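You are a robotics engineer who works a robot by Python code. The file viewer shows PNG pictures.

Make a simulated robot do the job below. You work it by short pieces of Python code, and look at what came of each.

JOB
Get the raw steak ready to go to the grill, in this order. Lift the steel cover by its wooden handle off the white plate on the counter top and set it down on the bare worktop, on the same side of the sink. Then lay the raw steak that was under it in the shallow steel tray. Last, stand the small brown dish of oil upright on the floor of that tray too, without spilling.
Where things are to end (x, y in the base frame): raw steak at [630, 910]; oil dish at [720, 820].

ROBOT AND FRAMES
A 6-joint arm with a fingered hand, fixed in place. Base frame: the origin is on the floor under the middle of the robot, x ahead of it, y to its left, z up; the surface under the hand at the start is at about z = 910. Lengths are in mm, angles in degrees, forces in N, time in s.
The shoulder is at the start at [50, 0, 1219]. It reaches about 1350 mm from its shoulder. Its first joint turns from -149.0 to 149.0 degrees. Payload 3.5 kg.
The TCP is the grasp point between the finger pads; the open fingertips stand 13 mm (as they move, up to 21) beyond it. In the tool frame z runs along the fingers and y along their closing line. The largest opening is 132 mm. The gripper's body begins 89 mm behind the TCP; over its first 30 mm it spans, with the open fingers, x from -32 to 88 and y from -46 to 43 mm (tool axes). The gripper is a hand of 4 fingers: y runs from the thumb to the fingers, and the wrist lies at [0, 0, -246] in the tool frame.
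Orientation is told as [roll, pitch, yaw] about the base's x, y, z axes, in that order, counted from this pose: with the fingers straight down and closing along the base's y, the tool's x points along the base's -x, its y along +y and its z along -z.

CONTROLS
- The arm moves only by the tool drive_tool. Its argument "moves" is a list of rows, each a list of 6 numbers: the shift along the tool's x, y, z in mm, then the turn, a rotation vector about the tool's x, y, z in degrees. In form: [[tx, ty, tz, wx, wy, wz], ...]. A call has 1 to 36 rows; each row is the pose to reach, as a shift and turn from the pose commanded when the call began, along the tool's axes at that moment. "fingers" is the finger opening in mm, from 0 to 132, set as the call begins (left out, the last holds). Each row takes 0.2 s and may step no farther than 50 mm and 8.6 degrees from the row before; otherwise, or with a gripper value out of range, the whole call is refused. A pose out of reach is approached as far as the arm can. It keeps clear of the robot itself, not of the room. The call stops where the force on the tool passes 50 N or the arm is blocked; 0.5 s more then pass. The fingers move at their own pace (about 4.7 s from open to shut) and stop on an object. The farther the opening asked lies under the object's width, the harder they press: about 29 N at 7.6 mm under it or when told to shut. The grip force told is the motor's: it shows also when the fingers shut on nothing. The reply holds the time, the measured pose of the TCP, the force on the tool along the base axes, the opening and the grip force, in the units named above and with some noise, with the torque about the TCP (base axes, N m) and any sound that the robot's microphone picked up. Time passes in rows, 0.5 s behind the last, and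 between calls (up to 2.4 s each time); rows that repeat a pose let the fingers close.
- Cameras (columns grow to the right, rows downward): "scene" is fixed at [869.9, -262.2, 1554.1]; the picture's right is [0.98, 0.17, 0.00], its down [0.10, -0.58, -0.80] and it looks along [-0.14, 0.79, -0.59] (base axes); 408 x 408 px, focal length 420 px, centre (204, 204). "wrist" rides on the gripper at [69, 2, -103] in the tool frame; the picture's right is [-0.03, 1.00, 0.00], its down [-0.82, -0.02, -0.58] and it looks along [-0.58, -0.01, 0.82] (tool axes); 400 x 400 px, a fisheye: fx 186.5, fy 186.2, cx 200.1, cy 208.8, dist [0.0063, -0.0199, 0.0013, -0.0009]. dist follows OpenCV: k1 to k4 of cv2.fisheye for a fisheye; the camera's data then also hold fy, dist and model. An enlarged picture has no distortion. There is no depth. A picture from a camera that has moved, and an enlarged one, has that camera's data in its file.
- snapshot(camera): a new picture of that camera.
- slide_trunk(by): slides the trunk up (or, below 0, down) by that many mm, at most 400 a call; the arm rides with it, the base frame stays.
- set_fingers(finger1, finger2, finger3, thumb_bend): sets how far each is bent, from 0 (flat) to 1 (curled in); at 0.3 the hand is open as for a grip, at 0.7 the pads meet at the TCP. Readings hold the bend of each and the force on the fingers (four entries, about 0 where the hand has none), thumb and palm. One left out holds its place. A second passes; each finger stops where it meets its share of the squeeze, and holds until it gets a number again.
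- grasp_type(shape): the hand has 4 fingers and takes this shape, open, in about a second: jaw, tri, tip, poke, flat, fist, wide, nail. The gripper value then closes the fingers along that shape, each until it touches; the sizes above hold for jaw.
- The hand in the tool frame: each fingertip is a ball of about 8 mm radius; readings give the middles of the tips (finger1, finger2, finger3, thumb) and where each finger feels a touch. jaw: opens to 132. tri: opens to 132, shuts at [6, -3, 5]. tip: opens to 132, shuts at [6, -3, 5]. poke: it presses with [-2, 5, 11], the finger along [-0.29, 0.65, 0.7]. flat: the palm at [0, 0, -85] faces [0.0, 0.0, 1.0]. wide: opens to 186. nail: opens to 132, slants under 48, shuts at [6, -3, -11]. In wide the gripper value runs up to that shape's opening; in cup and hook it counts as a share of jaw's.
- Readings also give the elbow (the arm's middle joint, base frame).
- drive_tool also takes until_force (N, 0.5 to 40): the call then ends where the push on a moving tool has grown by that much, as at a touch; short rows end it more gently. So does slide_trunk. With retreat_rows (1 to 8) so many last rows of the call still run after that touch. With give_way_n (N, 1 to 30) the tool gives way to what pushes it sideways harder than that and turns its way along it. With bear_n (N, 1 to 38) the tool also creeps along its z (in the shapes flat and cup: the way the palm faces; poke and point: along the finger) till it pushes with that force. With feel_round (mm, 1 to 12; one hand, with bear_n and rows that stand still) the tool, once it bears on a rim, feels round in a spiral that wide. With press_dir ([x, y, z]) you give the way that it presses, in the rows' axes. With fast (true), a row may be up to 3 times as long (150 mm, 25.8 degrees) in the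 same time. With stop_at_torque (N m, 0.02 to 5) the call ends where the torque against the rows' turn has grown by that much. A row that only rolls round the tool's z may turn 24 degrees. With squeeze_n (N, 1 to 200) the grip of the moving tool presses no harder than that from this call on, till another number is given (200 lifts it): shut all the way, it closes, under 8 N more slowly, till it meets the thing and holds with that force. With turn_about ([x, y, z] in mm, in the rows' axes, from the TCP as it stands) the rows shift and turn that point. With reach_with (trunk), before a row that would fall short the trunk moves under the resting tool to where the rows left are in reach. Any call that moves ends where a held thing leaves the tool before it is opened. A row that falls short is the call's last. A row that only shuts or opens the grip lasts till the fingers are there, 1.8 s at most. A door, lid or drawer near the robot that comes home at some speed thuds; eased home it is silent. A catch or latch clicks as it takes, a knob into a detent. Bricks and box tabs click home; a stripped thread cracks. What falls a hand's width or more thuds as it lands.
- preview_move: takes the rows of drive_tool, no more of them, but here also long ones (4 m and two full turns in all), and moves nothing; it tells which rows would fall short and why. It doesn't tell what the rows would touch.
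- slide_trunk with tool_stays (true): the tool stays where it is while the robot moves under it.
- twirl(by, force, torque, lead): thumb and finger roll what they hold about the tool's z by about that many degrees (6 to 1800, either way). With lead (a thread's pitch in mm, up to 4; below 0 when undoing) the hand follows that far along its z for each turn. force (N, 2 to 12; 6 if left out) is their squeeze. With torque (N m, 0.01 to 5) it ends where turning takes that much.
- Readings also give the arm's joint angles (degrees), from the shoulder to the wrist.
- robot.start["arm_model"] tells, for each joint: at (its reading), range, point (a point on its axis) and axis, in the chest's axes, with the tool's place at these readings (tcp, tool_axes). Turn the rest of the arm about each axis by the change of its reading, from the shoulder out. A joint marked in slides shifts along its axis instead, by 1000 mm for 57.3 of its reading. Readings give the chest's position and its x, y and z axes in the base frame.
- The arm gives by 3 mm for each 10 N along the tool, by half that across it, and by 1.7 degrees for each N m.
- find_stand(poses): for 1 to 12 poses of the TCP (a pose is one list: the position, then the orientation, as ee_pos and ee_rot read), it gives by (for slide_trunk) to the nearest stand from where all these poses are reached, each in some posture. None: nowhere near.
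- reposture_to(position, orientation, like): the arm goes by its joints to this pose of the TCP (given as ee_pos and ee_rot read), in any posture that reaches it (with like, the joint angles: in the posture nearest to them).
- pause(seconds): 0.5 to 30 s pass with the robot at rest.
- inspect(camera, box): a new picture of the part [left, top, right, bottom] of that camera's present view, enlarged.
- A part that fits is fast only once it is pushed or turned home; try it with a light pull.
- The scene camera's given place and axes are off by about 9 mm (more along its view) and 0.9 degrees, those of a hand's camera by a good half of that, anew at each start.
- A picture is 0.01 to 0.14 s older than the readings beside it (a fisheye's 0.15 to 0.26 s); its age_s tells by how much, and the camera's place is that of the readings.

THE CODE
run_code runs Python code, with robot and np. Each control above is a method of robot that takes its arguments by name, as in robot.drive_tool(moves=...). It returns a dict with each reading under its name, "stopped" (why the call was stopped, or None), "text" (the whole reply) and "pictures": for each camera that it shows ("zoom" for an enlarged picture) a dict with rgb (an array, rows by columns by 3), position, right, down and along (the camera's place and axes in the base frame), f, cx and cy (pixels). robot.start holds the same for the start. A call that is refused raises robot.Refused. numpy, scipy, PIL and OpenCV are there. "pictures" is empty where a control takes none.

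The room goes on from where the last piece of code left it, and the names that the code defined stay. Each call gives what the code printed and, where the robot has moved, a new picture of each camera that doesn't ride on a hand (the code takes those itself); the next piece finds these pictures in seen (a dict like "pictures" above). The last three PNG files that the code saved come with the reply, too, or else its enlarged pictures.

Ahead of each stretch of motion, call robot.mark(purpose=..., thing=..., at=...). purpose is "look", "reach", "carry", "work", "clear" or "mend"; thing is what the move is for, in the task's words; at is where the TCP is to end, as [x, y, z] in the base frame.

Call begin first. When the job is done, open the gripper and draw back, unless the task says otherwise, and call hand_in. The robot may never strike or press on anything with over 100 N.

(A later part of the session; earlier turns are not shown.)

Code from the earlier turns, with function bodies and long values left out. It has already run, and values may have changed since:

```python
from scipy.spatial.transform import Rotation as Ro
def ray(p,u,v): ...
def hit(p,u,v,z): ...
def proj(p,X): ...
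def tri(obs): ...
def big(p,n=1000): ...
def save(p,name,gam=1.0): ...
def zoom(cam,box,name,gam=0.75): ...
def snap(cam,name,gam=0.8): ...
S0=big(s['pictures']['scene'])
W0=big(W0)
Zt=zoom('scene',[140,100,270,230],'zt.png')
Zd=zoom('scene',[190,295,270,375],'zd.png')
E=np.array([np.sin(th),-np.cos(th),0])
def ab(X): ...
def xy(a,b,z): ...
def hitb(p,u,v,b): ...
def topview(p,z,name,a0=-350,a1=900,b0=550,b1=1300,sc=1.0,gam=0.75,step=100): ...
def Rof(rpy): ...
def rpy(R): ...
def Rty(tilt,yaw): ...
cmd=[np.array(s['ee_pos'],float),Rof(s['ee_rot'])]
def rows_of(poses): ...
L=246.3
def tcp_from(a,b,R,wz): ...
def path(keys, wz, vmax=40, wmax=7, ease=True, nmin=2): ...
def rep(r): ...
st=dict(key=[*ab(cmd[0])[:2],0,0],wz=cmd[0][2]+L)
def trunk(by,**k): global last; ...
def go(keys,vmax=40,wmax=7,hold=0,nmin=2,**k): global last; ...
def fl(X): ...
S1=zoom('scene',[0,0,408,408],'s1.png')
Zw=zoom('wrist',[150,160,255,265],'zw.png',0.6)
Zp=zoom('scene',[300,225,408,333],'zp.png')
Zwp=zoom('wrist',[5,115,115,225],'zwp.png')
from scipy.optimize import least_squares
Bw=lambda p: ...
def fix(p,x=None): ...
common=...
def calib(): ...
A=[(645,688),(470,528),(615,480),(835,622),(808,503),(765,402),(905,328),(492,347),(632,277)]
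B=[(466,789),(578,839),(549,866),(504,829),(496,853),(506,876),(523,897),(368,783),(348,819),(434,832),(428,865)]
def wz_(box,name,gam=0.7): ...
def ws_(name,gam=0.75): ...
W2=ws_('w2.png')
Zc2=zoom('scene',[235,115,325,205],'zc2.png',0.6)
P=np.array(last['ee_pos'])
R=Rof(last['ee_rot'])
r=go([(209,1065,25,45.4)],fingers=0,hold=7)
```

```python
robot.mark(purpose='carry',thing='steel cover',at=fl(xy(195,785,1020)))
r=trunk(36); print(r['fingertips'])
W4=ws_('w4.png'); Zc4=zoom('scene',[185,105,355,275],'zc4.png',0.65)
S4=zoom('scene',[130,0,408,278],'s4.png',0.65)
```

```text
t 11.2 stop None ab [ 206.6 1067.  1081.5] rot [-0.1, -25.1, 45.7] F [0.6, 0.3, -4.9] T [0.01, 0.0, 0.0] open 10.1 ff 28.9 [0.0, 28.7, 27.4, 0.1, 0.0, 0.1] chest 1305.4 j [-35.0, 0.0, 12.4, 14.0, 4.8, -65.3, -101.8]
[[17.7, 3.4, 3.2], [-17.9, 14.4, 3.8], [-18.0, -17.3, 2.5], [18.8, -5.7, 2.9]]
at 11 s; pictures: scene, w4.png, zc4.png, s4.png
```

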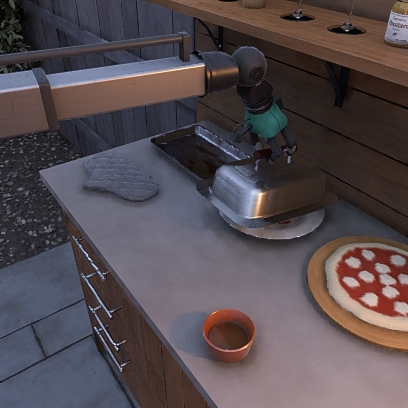

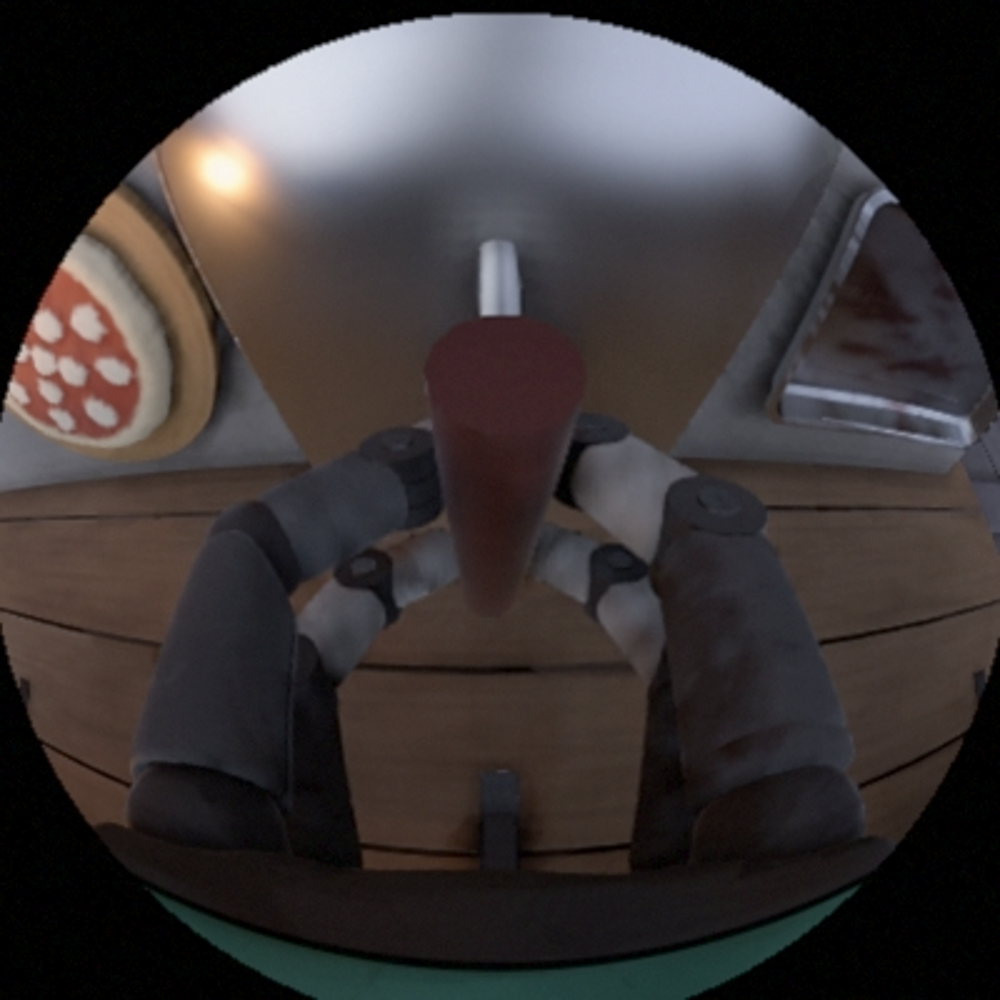

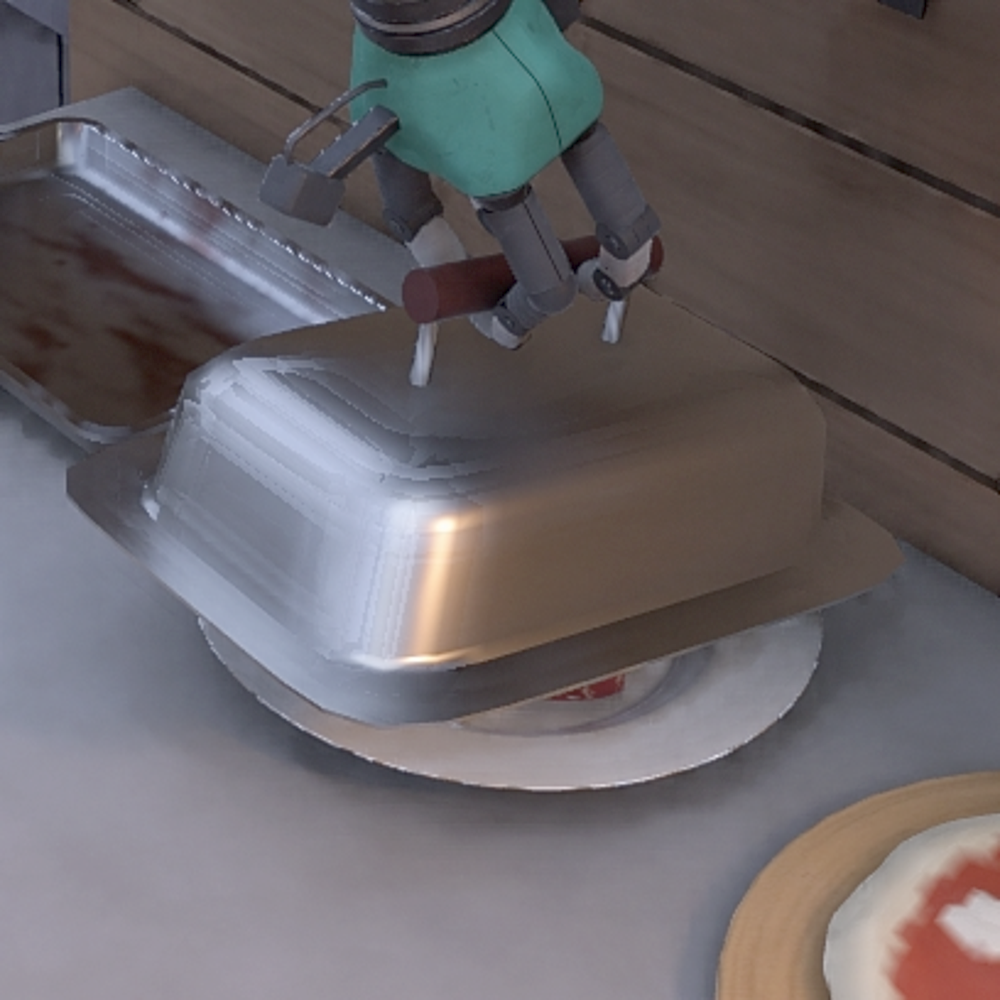

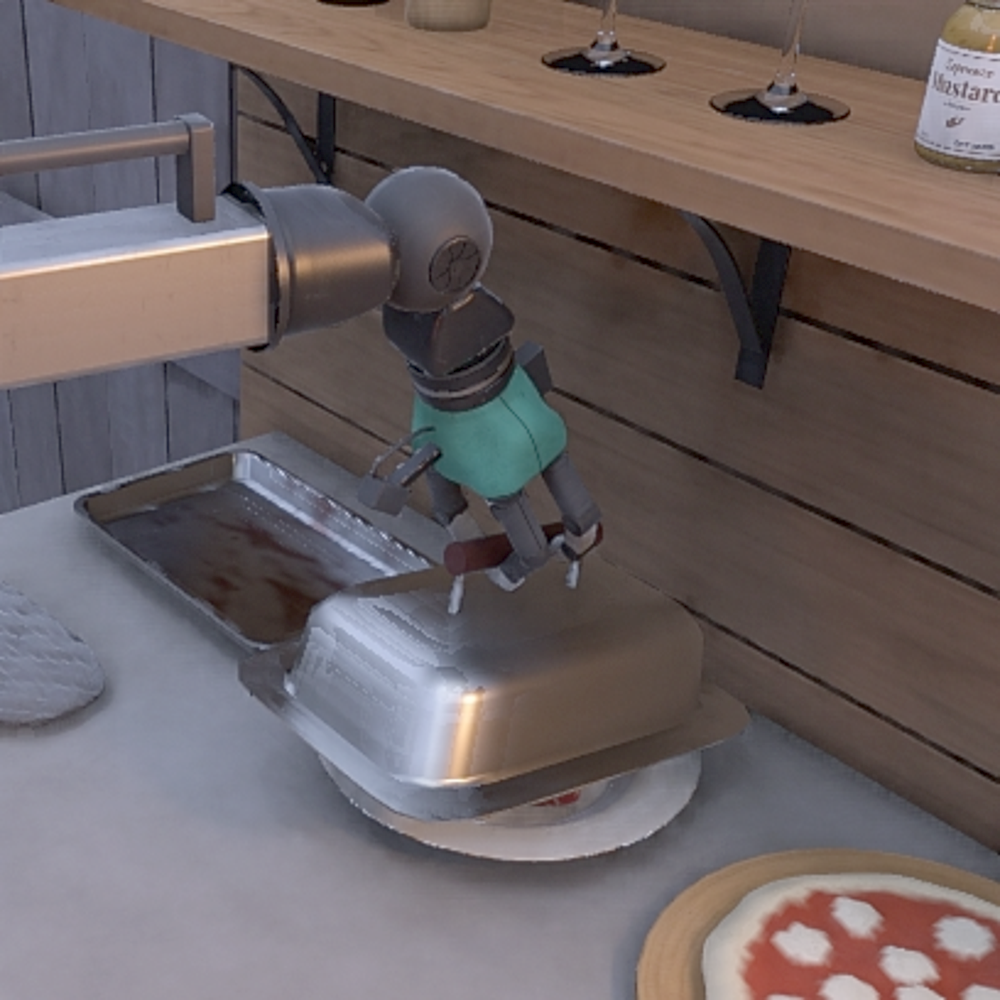

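```python
C0=xy(206,1065.5,1049.3)
CM={k:xy(*v)-C0 for k,v in dict(near=(205.9,1007.1,1049),post=(205.9,1015.3,1010.2),post2=(206.2,1115.7,1010.2),fartop=(206.2,1123.9,1060.4),f1=(309.2,925.1,937),f2=(292.9,914,937),f3=(99.8,926.9,937),f4=(116.7,915.7,937),g1=(312.2,1204.1,937),g2=(295.3,1215.3,937),g3=(102.8,1205.9,937),g4=(119.1,1217,937)).items()}
def cover_pose(obs,x0=None):
    def res(x):
        Q=Ro.from_rotvec(x[3:],degrees=True).as_matrix()
        return np.concatenate([np.cross(x[:3]+Q@CM[n]-fix(p)['position'],ray(fix(p),u,v)) for n,p,u,v in obs])
    o=least_squares(res,np.r_[last['ee_pos'],0,0,0] if x0 is None else x0,loss='soft_l1'); x=o.x;Q=Ro.from_rotvec(x[3:],degrees=True).as_matrix()
    print('centre',ab(x[:3]),'rot(a,b,z)',ab(x[3:]),'up',ab(Q[:,2])*57.3,np.linalg.norm(res(x).reshape(-1,3),axis=1))
    for k in('f1','f3','g1','g2','g3'):print(k,ab(x[:3]+Q@CM[k]))
    return x[:3],Q
Cc,Qc=cover_pose([('near',Zc4,420,296),('post',Zc4,419,383),('post2',Zc4,610,340),('f1',Zc4,382,725),('f3',Zc4,67,468),('f4',Zc4,68,497),('g1',Zc4,904,563),('near',W4,506,374),('fartop',W4,490,616)])
```

```text
centre [ 205.9 1064.2 1091.1] rot(a,b,z) [-7.5 -1.4 -2.4] up [-1.2  7.5 56.8] [0.8 0.9 1.1 0.7 1.9 0.8 1.6 0.7 2.4]
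f1 [ 305.2  906.2 1000.8]
f3 [ 96.1 916.5 994.9]
g1 [ 320.5 1182.4  964.7]
g2 [ 304.1 1194.2  962.7]
g3 [ 111.4 1192.7  958.7]
at 11 s; pictures: none, as the robot has not moved
```

```python
robot.mark(purpose='carry',thing='steel cover',at=fl(xy(198,786,1014)))
r=go([(209,1035,32.5,45.4),(205,900,32.5,15),(200,785,32.5,-42.4)],vmax=30,wmax=6)
print(r['fingertips'])
W5=ws_('w5.png'); Zc5=zoom('scene',[100,140,280,320],'zc5.png',0.65)
Zk=zoom('scene',[205,145,335,275],'zk.png',0.65)
```

```text
t 15.8 stop None ab [ 197.8  786.2 1098. ] rot [0.0, -32.6, -42.2] F [0.3, 0.0, -4.8] T [0.04, 0.01, 0.03] open 10.2 ff 29.3 [0.0, 28.7, 27.2, 0.0, 0.1, 0.0] chest 1305.0 j [-43.1, 0.0, 6.9, 8.4, -32.5, -87.6, -3.9]
[[17.7, 3.4, 3.2], [-17.9, 14.4, 3.8], [-18.0, -17.3, 2.5], [18.8, -5.7, 2.9]]
at 16 s; pictures: scene, w5.png, zc5.png, zk.png
```

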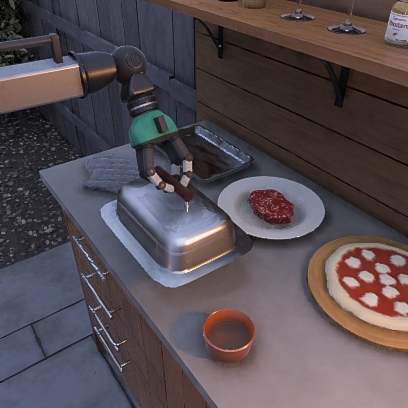

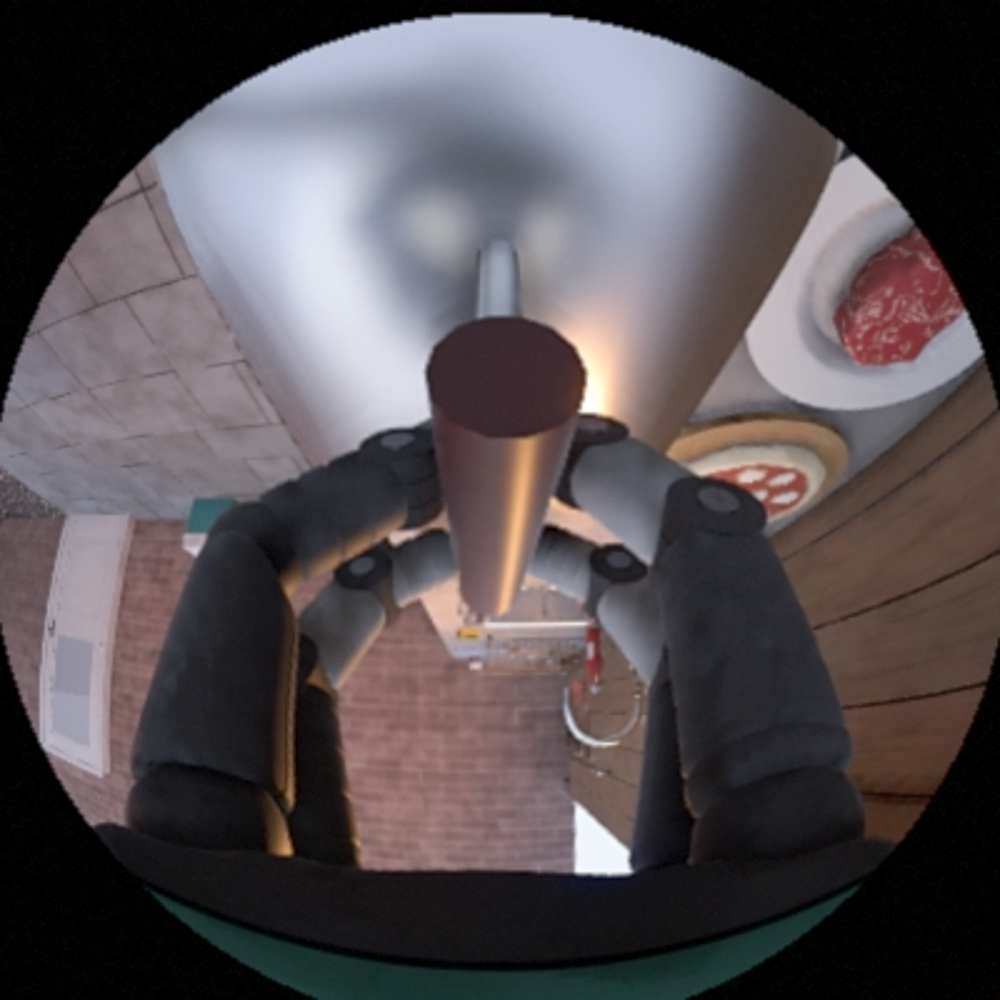

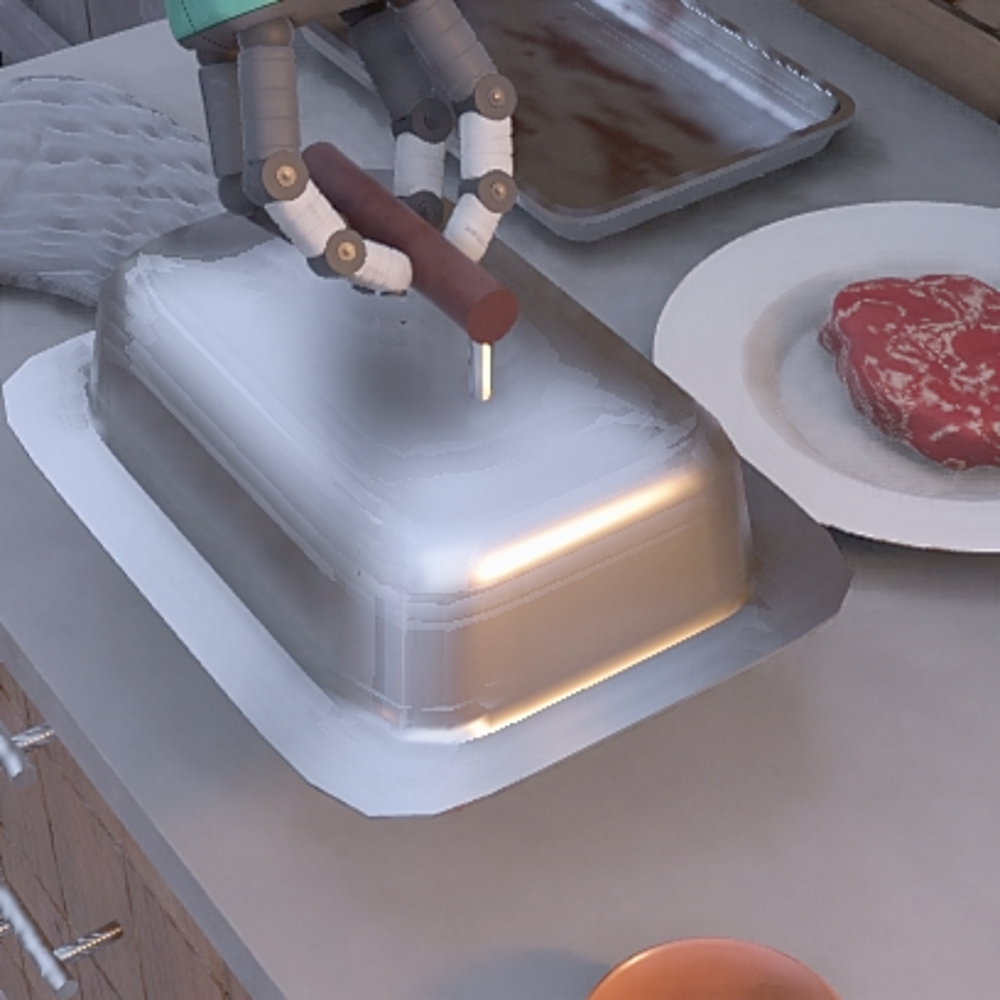

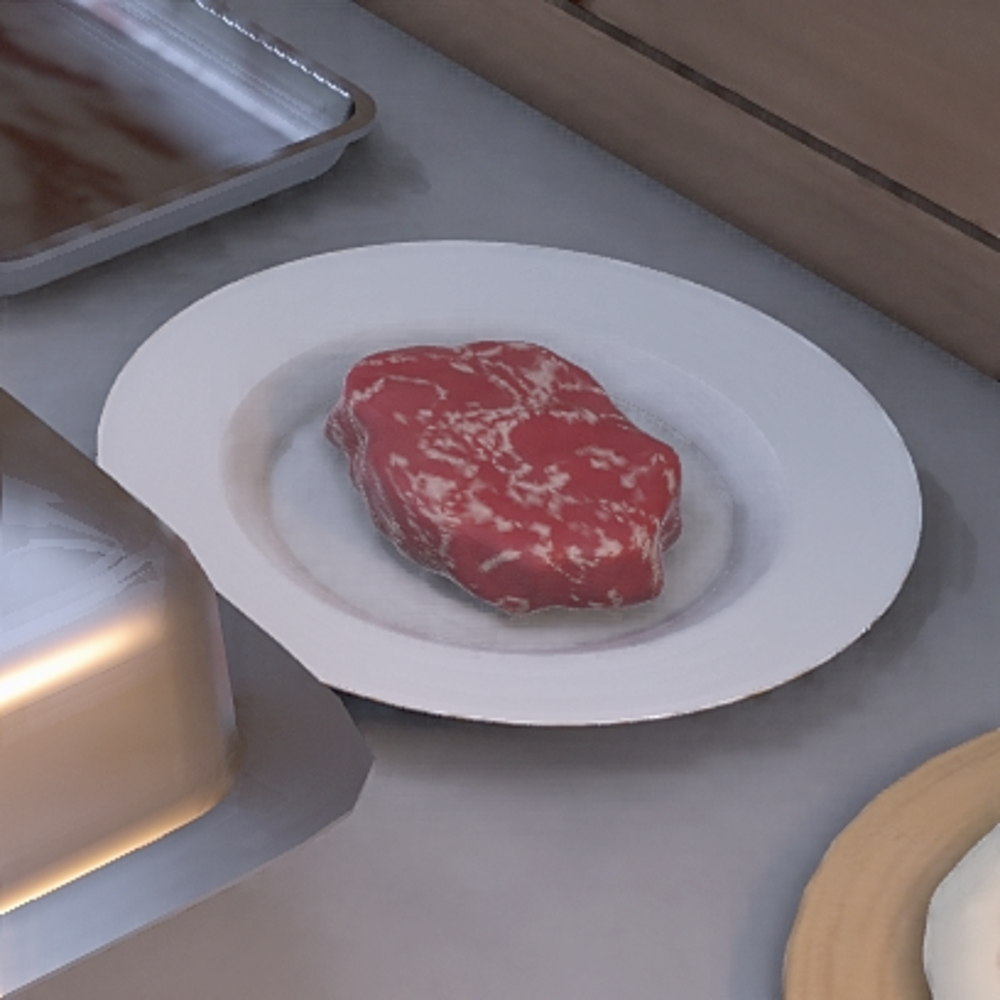

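```python
Cc,Qc=cover_pose([('post2',Zc5,480,398),('g1',Zc5,367,817),('g2',Zc5,437,815),('g3',Zc5,853,575),('g4',Zc5,838,612),('f1',Zc5,2,386),('f2',Zc5,27,358),('near',W5,506,376),('fartop',W5,490,616)],np.r_[last['ee_pos'],0,0,-90])
def circle(pts):
    pts=np.array(pts)[:,:2]; o=least_squares(lambda x:np.linalg.norm(pts-x[:2],axis=1)-x[2],np.r_[pts.mean(0),50]); return o.x,o.fun
print('plate',circle([ab(hit(fix(Zk),u,v,936)) for u,v in [(97,450),(180,312),(440,240),(700,285),(880,405),(922,520),(860,636),(560,724),(340,688)]]))
for z in (955,960,965): print('dish',z,circle([ab(hit(fix(Zd),u,v,z)) for u,v in [(159,430),(250,245),(480,172),(700,243),(815,450),(735,632),(500,713),(250,620)]]))
print('mitt',ab(hit(fix(S1),380,480,918)),ab(hit(fix(S1),355,491,918)))
Zwk5=wz_([300,60,400,160],'zwk5.png')
topview(fix(Zk),938,'top.png',a0=50,a1=360,b0=910,b1=1220,sc=3,step=20)
```

```text
centre [ 198.2  787.5 1105. ] rot(a,b,z) [ -2.    0.7 -89.3] up [ 1.7  0.8 57.3] [1.9 0.7 2.  1.5 1.1 0.6 0.8 1.8 2.6]
f1 [ 55.7 681.1 998.5]
f3 [ 55.  890.5 995.5]
g1 [334.6 681.3 990.1]
g2 [345.6 698.3 989.5]
g3 [333.9 890.7 987.1]
plate (array([ 204.7, 1068.1,  134.6]), array([-0.5,  0.2,  0.7, -0.5, -0.2, -0.1,  0.3,  0.2, -0. ]))
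dish 955 (array([453.5, 733.4,  45.7]), array([ 0. ,  0.1, -0.2,  0.1, -0.1,  0.2, -0.1, -0. ]))
dish 960 (array([456.4, 730.8,  45.3]), array([ 0. ,  0.1, -0.2,  0.1, -0.1,  0.2, -0.1, -0. ]))
dish 965 (array([459.3, 728.3,  44.9]), array([ 0. ,  0.1, -0.2,  0.1, -0.1,  0.2, -0.1, -0. ]))
mitt [-23.6 862.7 918. ] [-21.4 830.2 918. ]
at 16 s; pictures: zwk5.png, top.png
```

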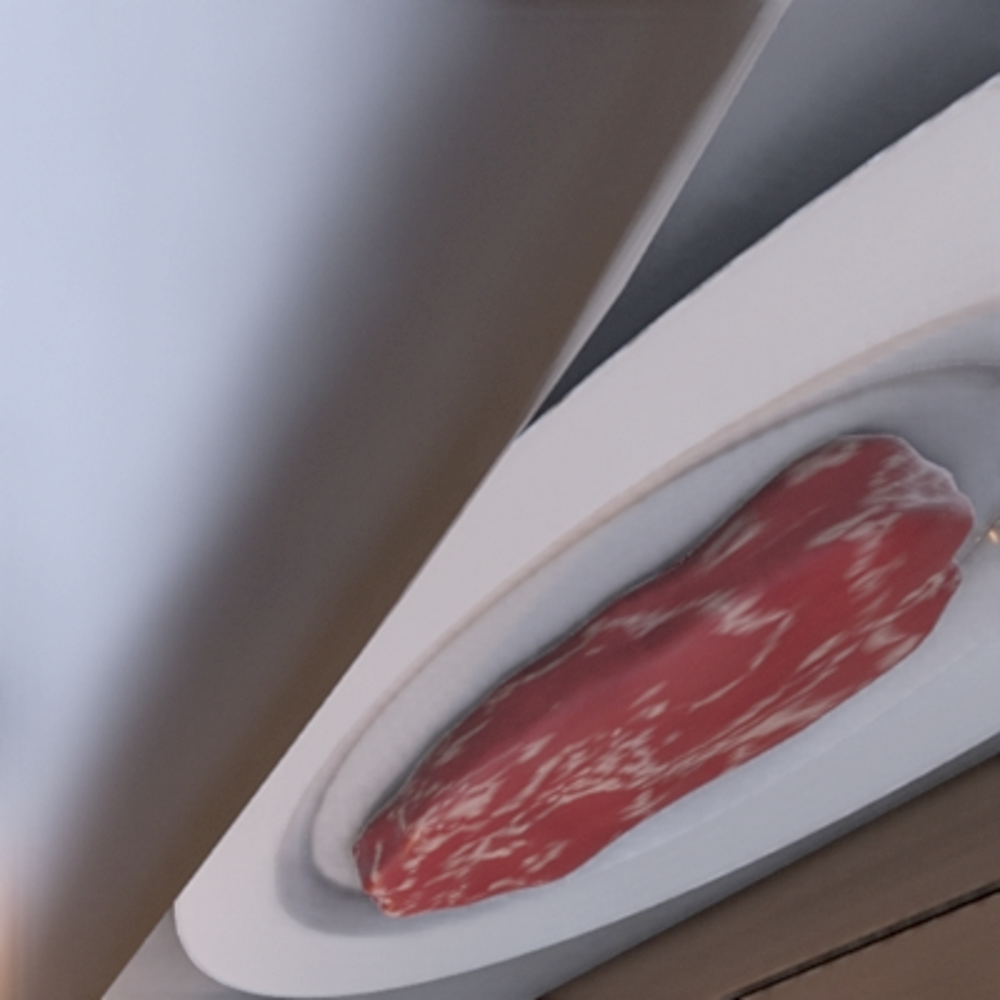

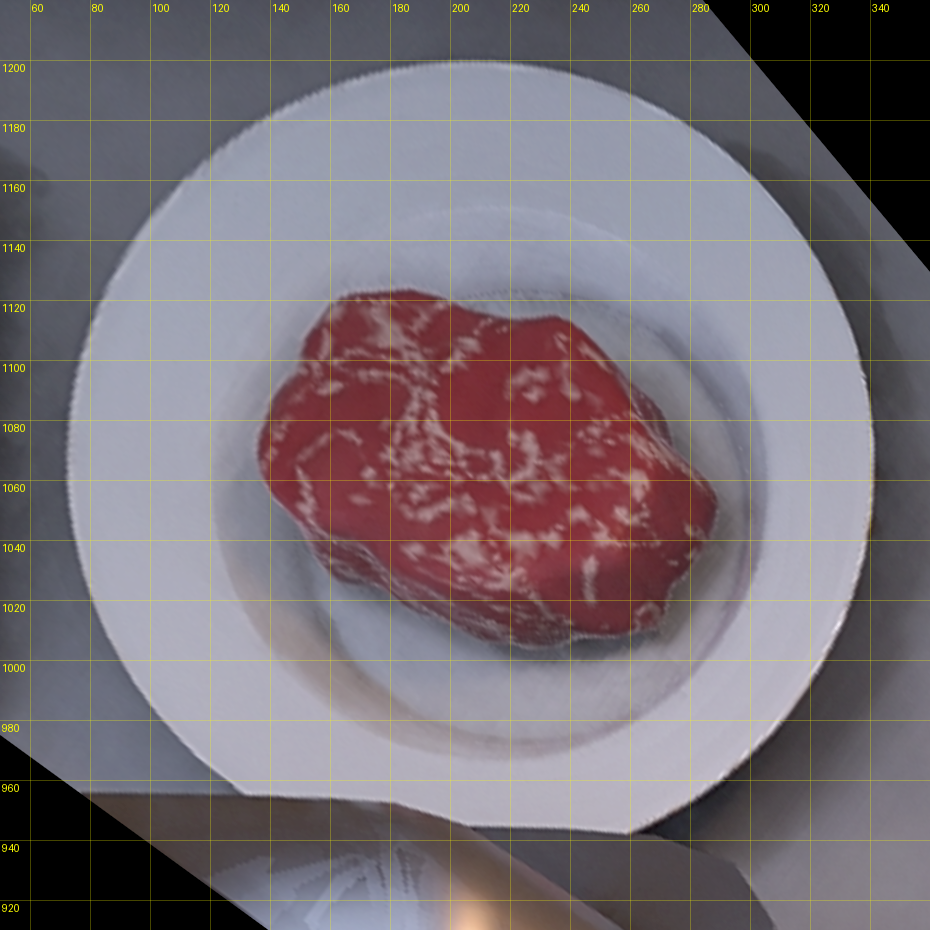

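```python
r=trunk(-66)
r=trunk(-22,until_force=5); print(r['text'])
Zc6=zoom('scene',[100,160,280,340],'zc6.png',0.65); W6=ws_('w6.png')
```

```text
t 17.2 stop None ab [ 197.8  785.9 1032.2] rot [-0.1, -32.7, -42.1] F [-0.3, -0.3, -5.0] T [0.0, -0.01, 0.04] open 10.1 ff 29.2 [0.1, 28.3, 26.5, 0.0, 0.1, 0.0] chest 1239.6 j [-43.2, 0.0, 6.9, 8.4, -32.6, -87.6, -4.0]
t 19.0 stop the force on the tool changed by as much as was asked; the commanded pose is now the measured one ab [ 198.6  784.2 1017.3] rot [-0.1, -32.7, -42.1] F [-0.2, 0.2, -5.6] T [-0.01, -0.06, -0.01] open 10.1 ff 29.1 [0.1, 28.4, 27.1, 0.1, 0.0, 0.0] chest 1225.1 j [-43.2, 0.0, 6.9, 8.4, -32.6, -87.5, -4.0]
clock: 19.0
ee_pos: [692.0, 418.9, 1017.3]
ee_rot: [-0.1, -32.7, -42.1]
wrist_force: [-0.2, 0.2, -5.6]
ft_torque: [-0.01, -0.06, -0.01]
opening: 10.1
finger_force: 29.1
shape: jaw
bend: [0.73, 0.67, 0.65, 0.69]
finger forces: [0.1, 28.4, 27.1, 0.1, 0.0, 0.0]
fingertips: [[17.7, 3.4, 3.2], [-17.9, 14.4, 3.8], [-17.7, -17.0, 3.5], [18.8, -5.7, 2.9]]
touch: [-, [-18.6, 10.1, 3.1], [-18.0, -12.3, 4.8], -]
joint angles: [-43.2, 0.0, 6.9, 8.4, -32.6, -87.5, -4.0]
elbow: [522.3, 441.5, 1225.6]
trunk travel left (down, up): [-888.0, 82.0]
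chest position: [0.3, -0.0, 1225.1]
chest axes: [[1.0, 0.0, -0.0002], [0.0, 1.0, -0.0001], [0.0002, 0.0001, 1.0]]
stopped: the force on the tool changed by as much as was asked; the commanded pose is now the measured one
at 19 s; pictures: scene, zc6.png, w6.png
```

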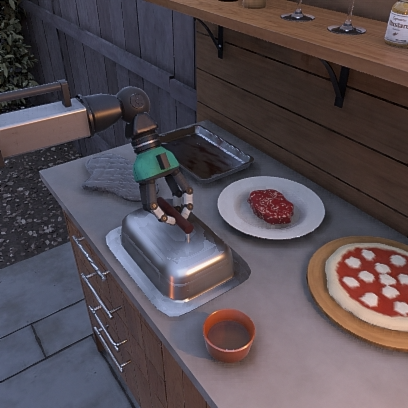

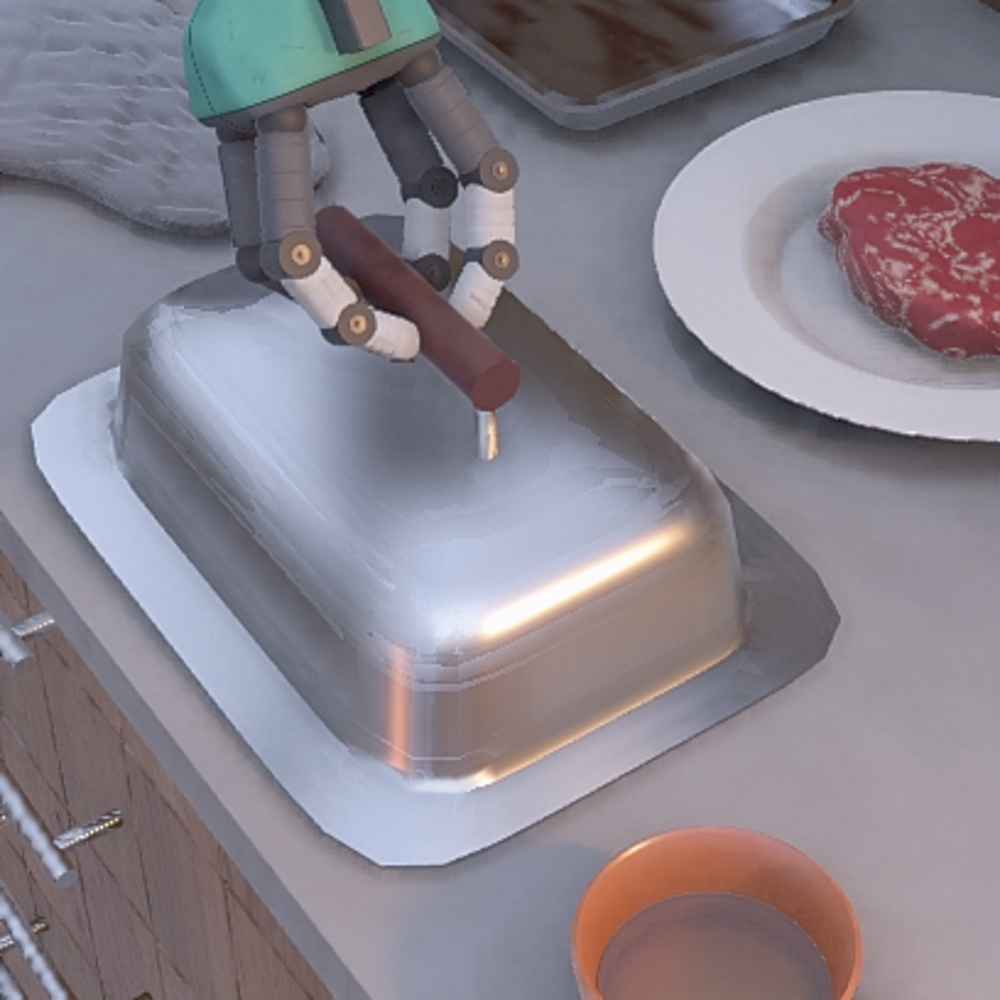

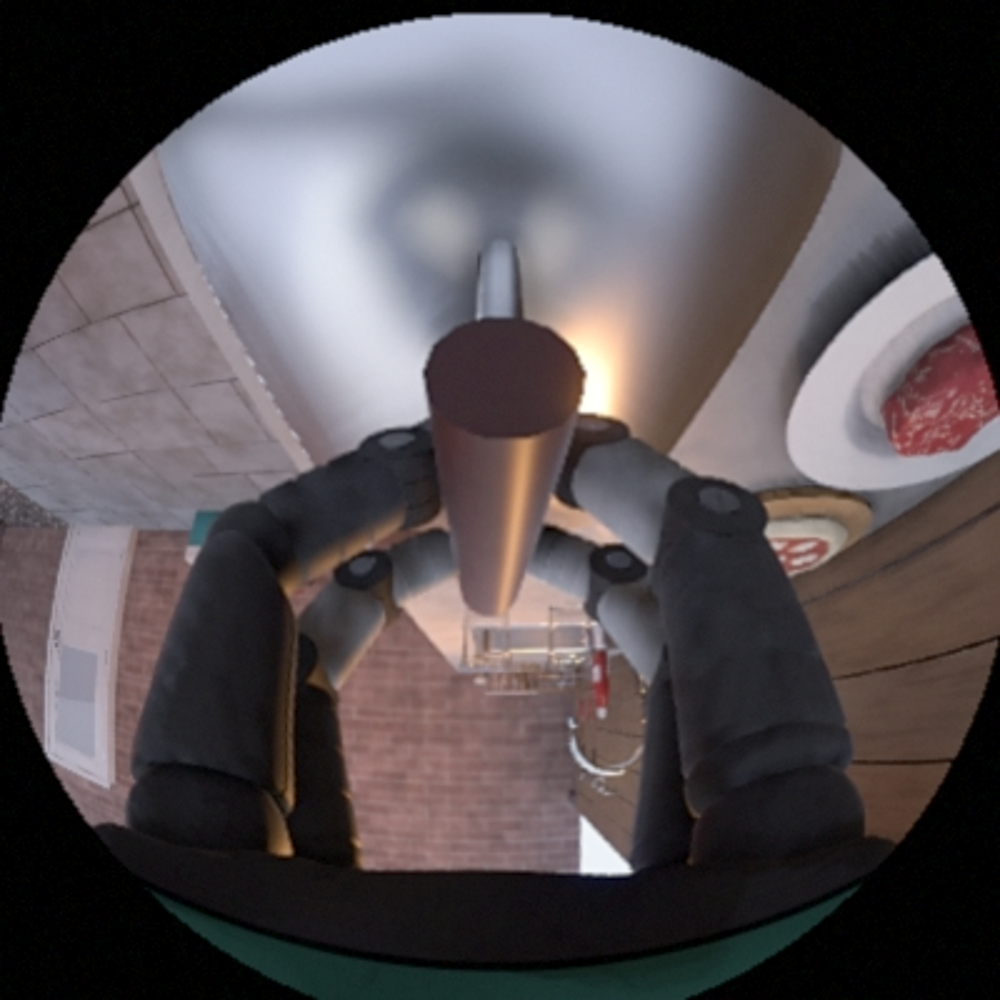

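```python
r=trunk(-2.5)
def sync():
    rs=[robot.snapshot(camera='wrist') for i in range(3)]
    rs=[q for q in rs if 'ee_pos' in q]+[last]
    P=np.mean([q['ee_pos'] for q in rs],0); e=np.mean([q['ee_rot'] for q in rs],0)
    cmd[0]=P; cmd[1]=Rof(e); st['key']=[*ab(P)[:2],-e[1],e[2]]; st['wz']=P[2]-L*cmd[1][2,2]
    print('sync',len(rs),ab(P),e,st['wz'],np.mean([q['chest position'][2] for q in rs]))
def fingers(f,n,**k):
    global last
    r=robot.drive_tool(moves=[[0]*6]*n,fingers=f,**k); last=r; rep(r); return r
robot.mark(purpose='clear',thing='steel cover',at=fl(xy(198,785,1067)))
r=fingers(48,4); print(r['fingertips'])
if r['opening']>32:
    r=trunk(52)
sync()
for u,v in [(683,212),(705,250),(725,300),(745,350)]:
    q=fix(S4);d=ray(q,u,v);print('brace',ab(q['position']+d*(200-q['position']@E)/(d@E)))
Zc7=zoom('scene',[100,160,280,340],'zc7.png',0.65)
topview(fix(Zt),935,'top.png',a0=-330,a1=70,b0=940,b1=1240,sc=2.5,step=20)
```

```text
t 19.6 stop None ab [ 198.2  784.7 1016.3] rot [-0.1, -32.7, -42.2] F [1.1, -0.3, 0.3] T [-0.06, -0.1, 0.04] open 10.1 ff 28.7 [0.0, 29.1, 26.9, 0.0, 0.0, 0.0] chest 1222.4 j [-43.2, 0.0, 6.9, 8.3, -32.7, -87.5, -3.9]
t 22.5 stop None ab [ 195.5  785.9 1015.1] rot [-0.1, -32.6, -42.1] F [-0.8, 0.0, -1.3] T [0.02, -0.01, 0.01] open 49.4 ff 0.1 [0.0, 0.0, 0.1, 0.1, 0.1, 0.0] chest 1222.6 j [-43.2, 0.0, 6.9, 8.4, -32.6, -87.6, -3.9]
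[[17.8, 31.6, 5.1], [-18.0, 31.2, 4.3], [-18.2, -32.9, 5.1], [18.9, -32.7, 5.3]]
t 23.5 stop None ab [ 198.1  785.1 1068.3] rot [-0.1, -32.6, -42.1] F [-0.3, -0.6, 0.4] T [0.02, 0.0, 0.0] open 49.4 ff 0.0 [0.0, 0.0, 0.0, 0.1, 0.0, 0.0] chest 1276.4 j [-43.2, 0.0, 6.9, 8.4, -32.5, -87.6, -4.0]
sync 1 [ 198.1  785.1 1068.3] [ -0.1 -32.6 -42.1] 1275.7957093484213 1276.4
brace [ 200.  1176.3 1280.3]
brace [ 200.  1203.4 1252. ]
brace [ 200.  1232.5 1213.8]
brace [ 200.  1263.9 1172.6]
at 23 s; pictures: scene, zc7.png, top.png
```

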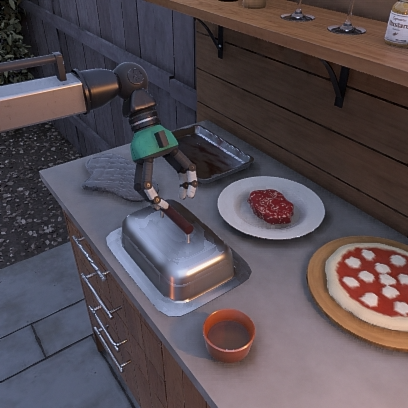

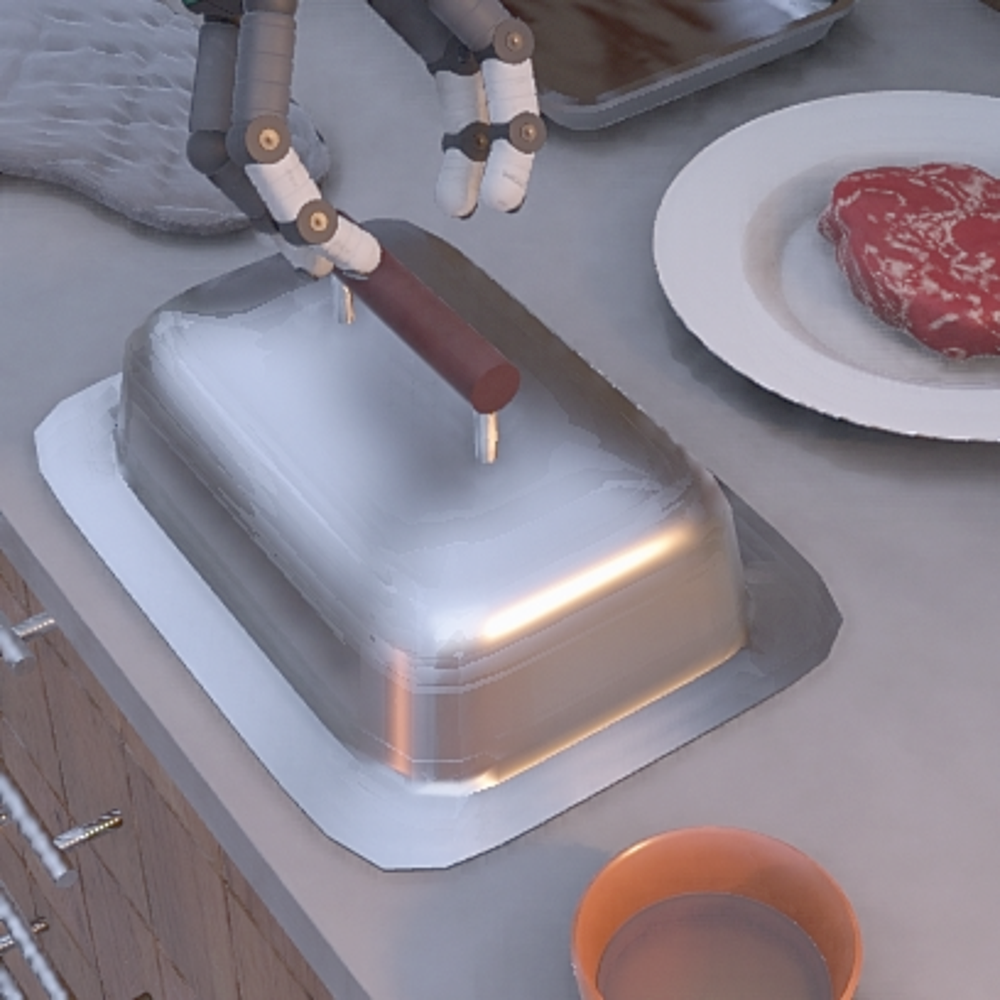

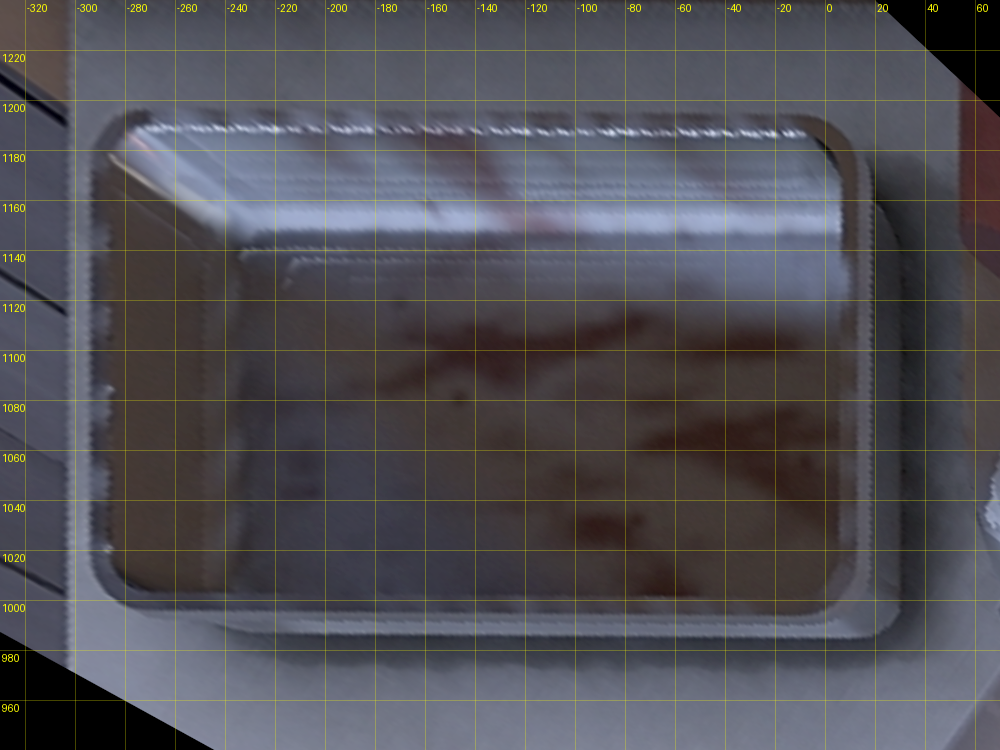

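```python
robot.mark(purpose='reach',thing='raw steak',at=fl(xy(208,1066,930)))
r=go([(200,850,35,-48),(208,1066,0,-69.6)],fingers=120,vmax=35,wmax=5.5)
print(r['fingertips'])
W8=ws_('w8.png'); Zw8=wz_([110,30,290,210],'zw8.png')
topview(fix(Zw8),938,'topw.png',a0=50,a1=360,b0=910,b1=1220,sc=3,step=20)
```

```text
t 26.4 stop None ab [ 207.2 1066.8 1027.6] rot [0.3, -0.2, -69.9] F [0.3, -0.2, -0.5] T [0.03, -0.04, 0.02] open 120.1 ff 0.0 [0.1, 0.0, 0.1, 0.0, 0.0, 0.1] chest 1275.3 j [-36.0, 0.0, 15.5, 16.9, -0.3, -89.8, 15.7]
[[18.0, 68.0, 5.0], [-18.6, 68.3, 5.8], [-18.0, -68.5, 5.2], [18.8, -68.5, 5.8]]
at 26 s; pictures: scene, w8.png, zw8.png, topw.png
```

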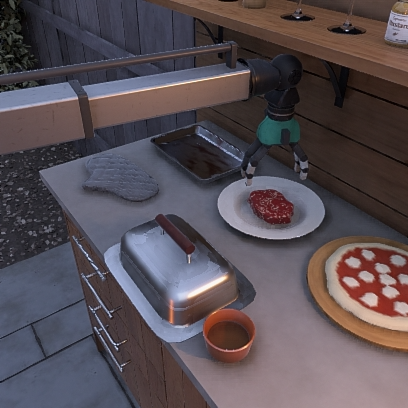

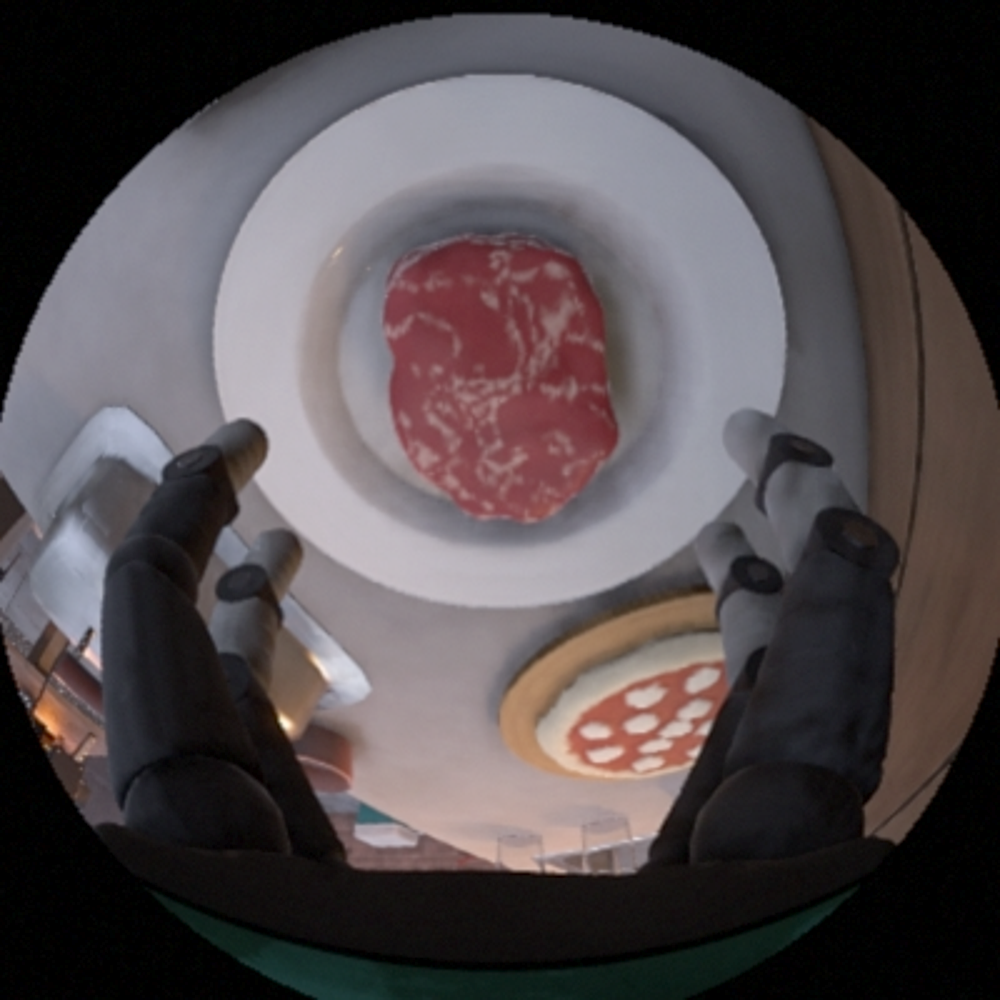

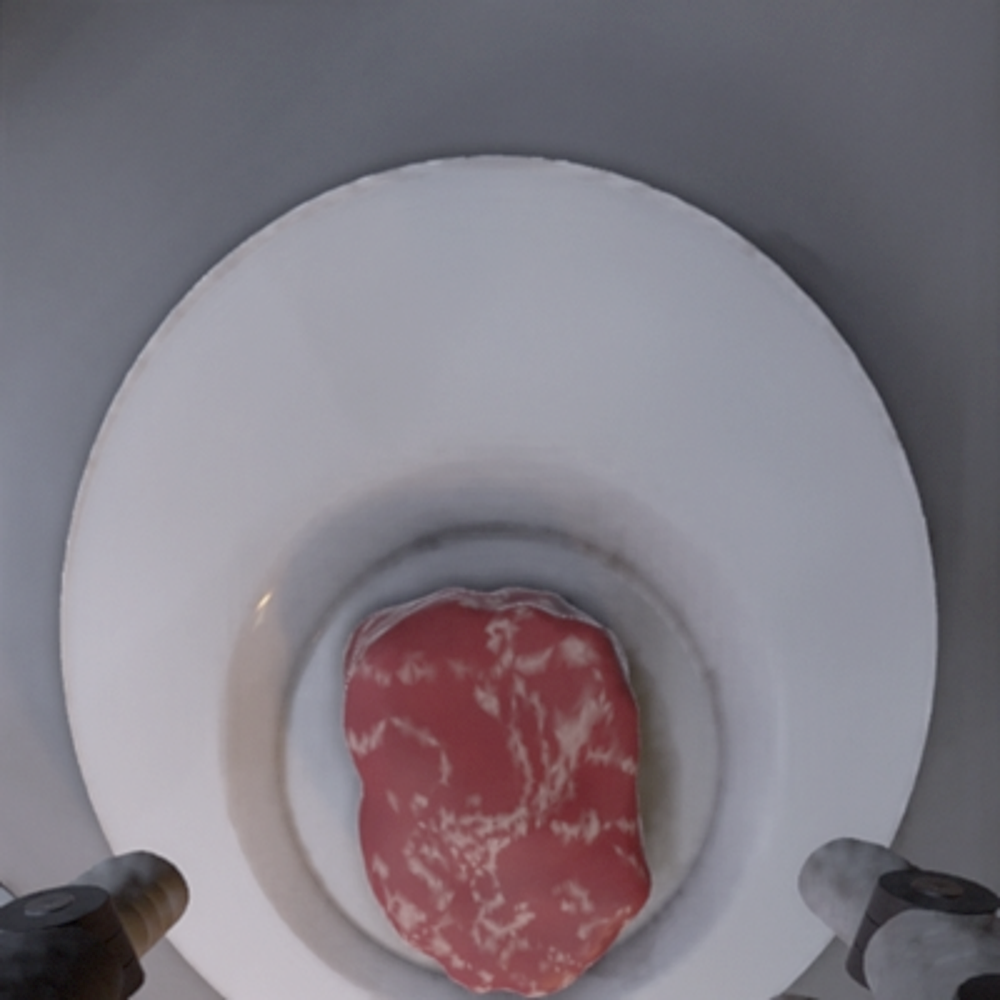

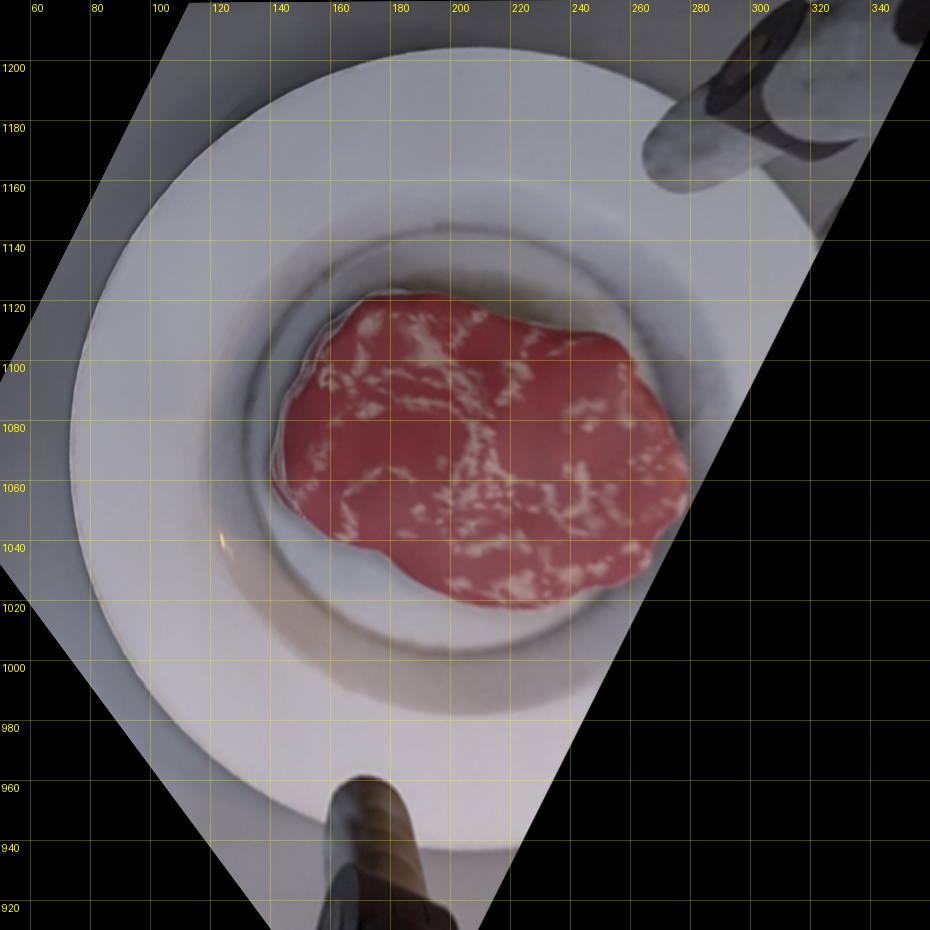

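```python
print(last['text'])
Zc8=zoom('scene',[95,195,275,375],'zc8.png',0.65)
Zd8=zoom('scene',[190,295,270,375],'zd8.png')
topview(fix(Zc8),911,'top.png',a0=0,a1=540,b0=560,b1=980,sc=2,step=20)
```

```text
clock: 26.4
ee_pos: [896.6, 614.1, 1027.6]
ee_rot: [0.3, -0.2, -69.9]
wrist_force: [0.3, -0.2, -0.5]
ft_torque: [0.03, -0.04, 0.02]
opening: 120.1
finger_force: 0.0
shape: jaw
bend: [0.34, 0.34, 0.34, 0.34]
finger forces: [0.1, 0.0, 0.1, 0.0, 0.0, 0.1]
fingertips: [[18.0, 68.0, 5.0], [-18.6, 68.3, 5.8], [-18.0, -68.5, 5.2], [18.8, -68.5, 5.8]]
joint angles: [-36.0, 0.0, 15.5, 16.9, -0.3, -89.8, 15.7]
elbow: [815.2, 555.3, 1276.2]
joints allow a turn about the tool's z of: [150.0, -180.0]
trunk travel left (down, up): [-940.0, 30.0]
chest position: [-0.2, -0.6, 1275.3]
chest axes: [[1.0, 0.0, 0.0], [0.0, 1.0, 0.0002], [0.0, -0.0002, 1.0]]
at 26 s; pictures: zc8.png, zd8.png, top.png
```

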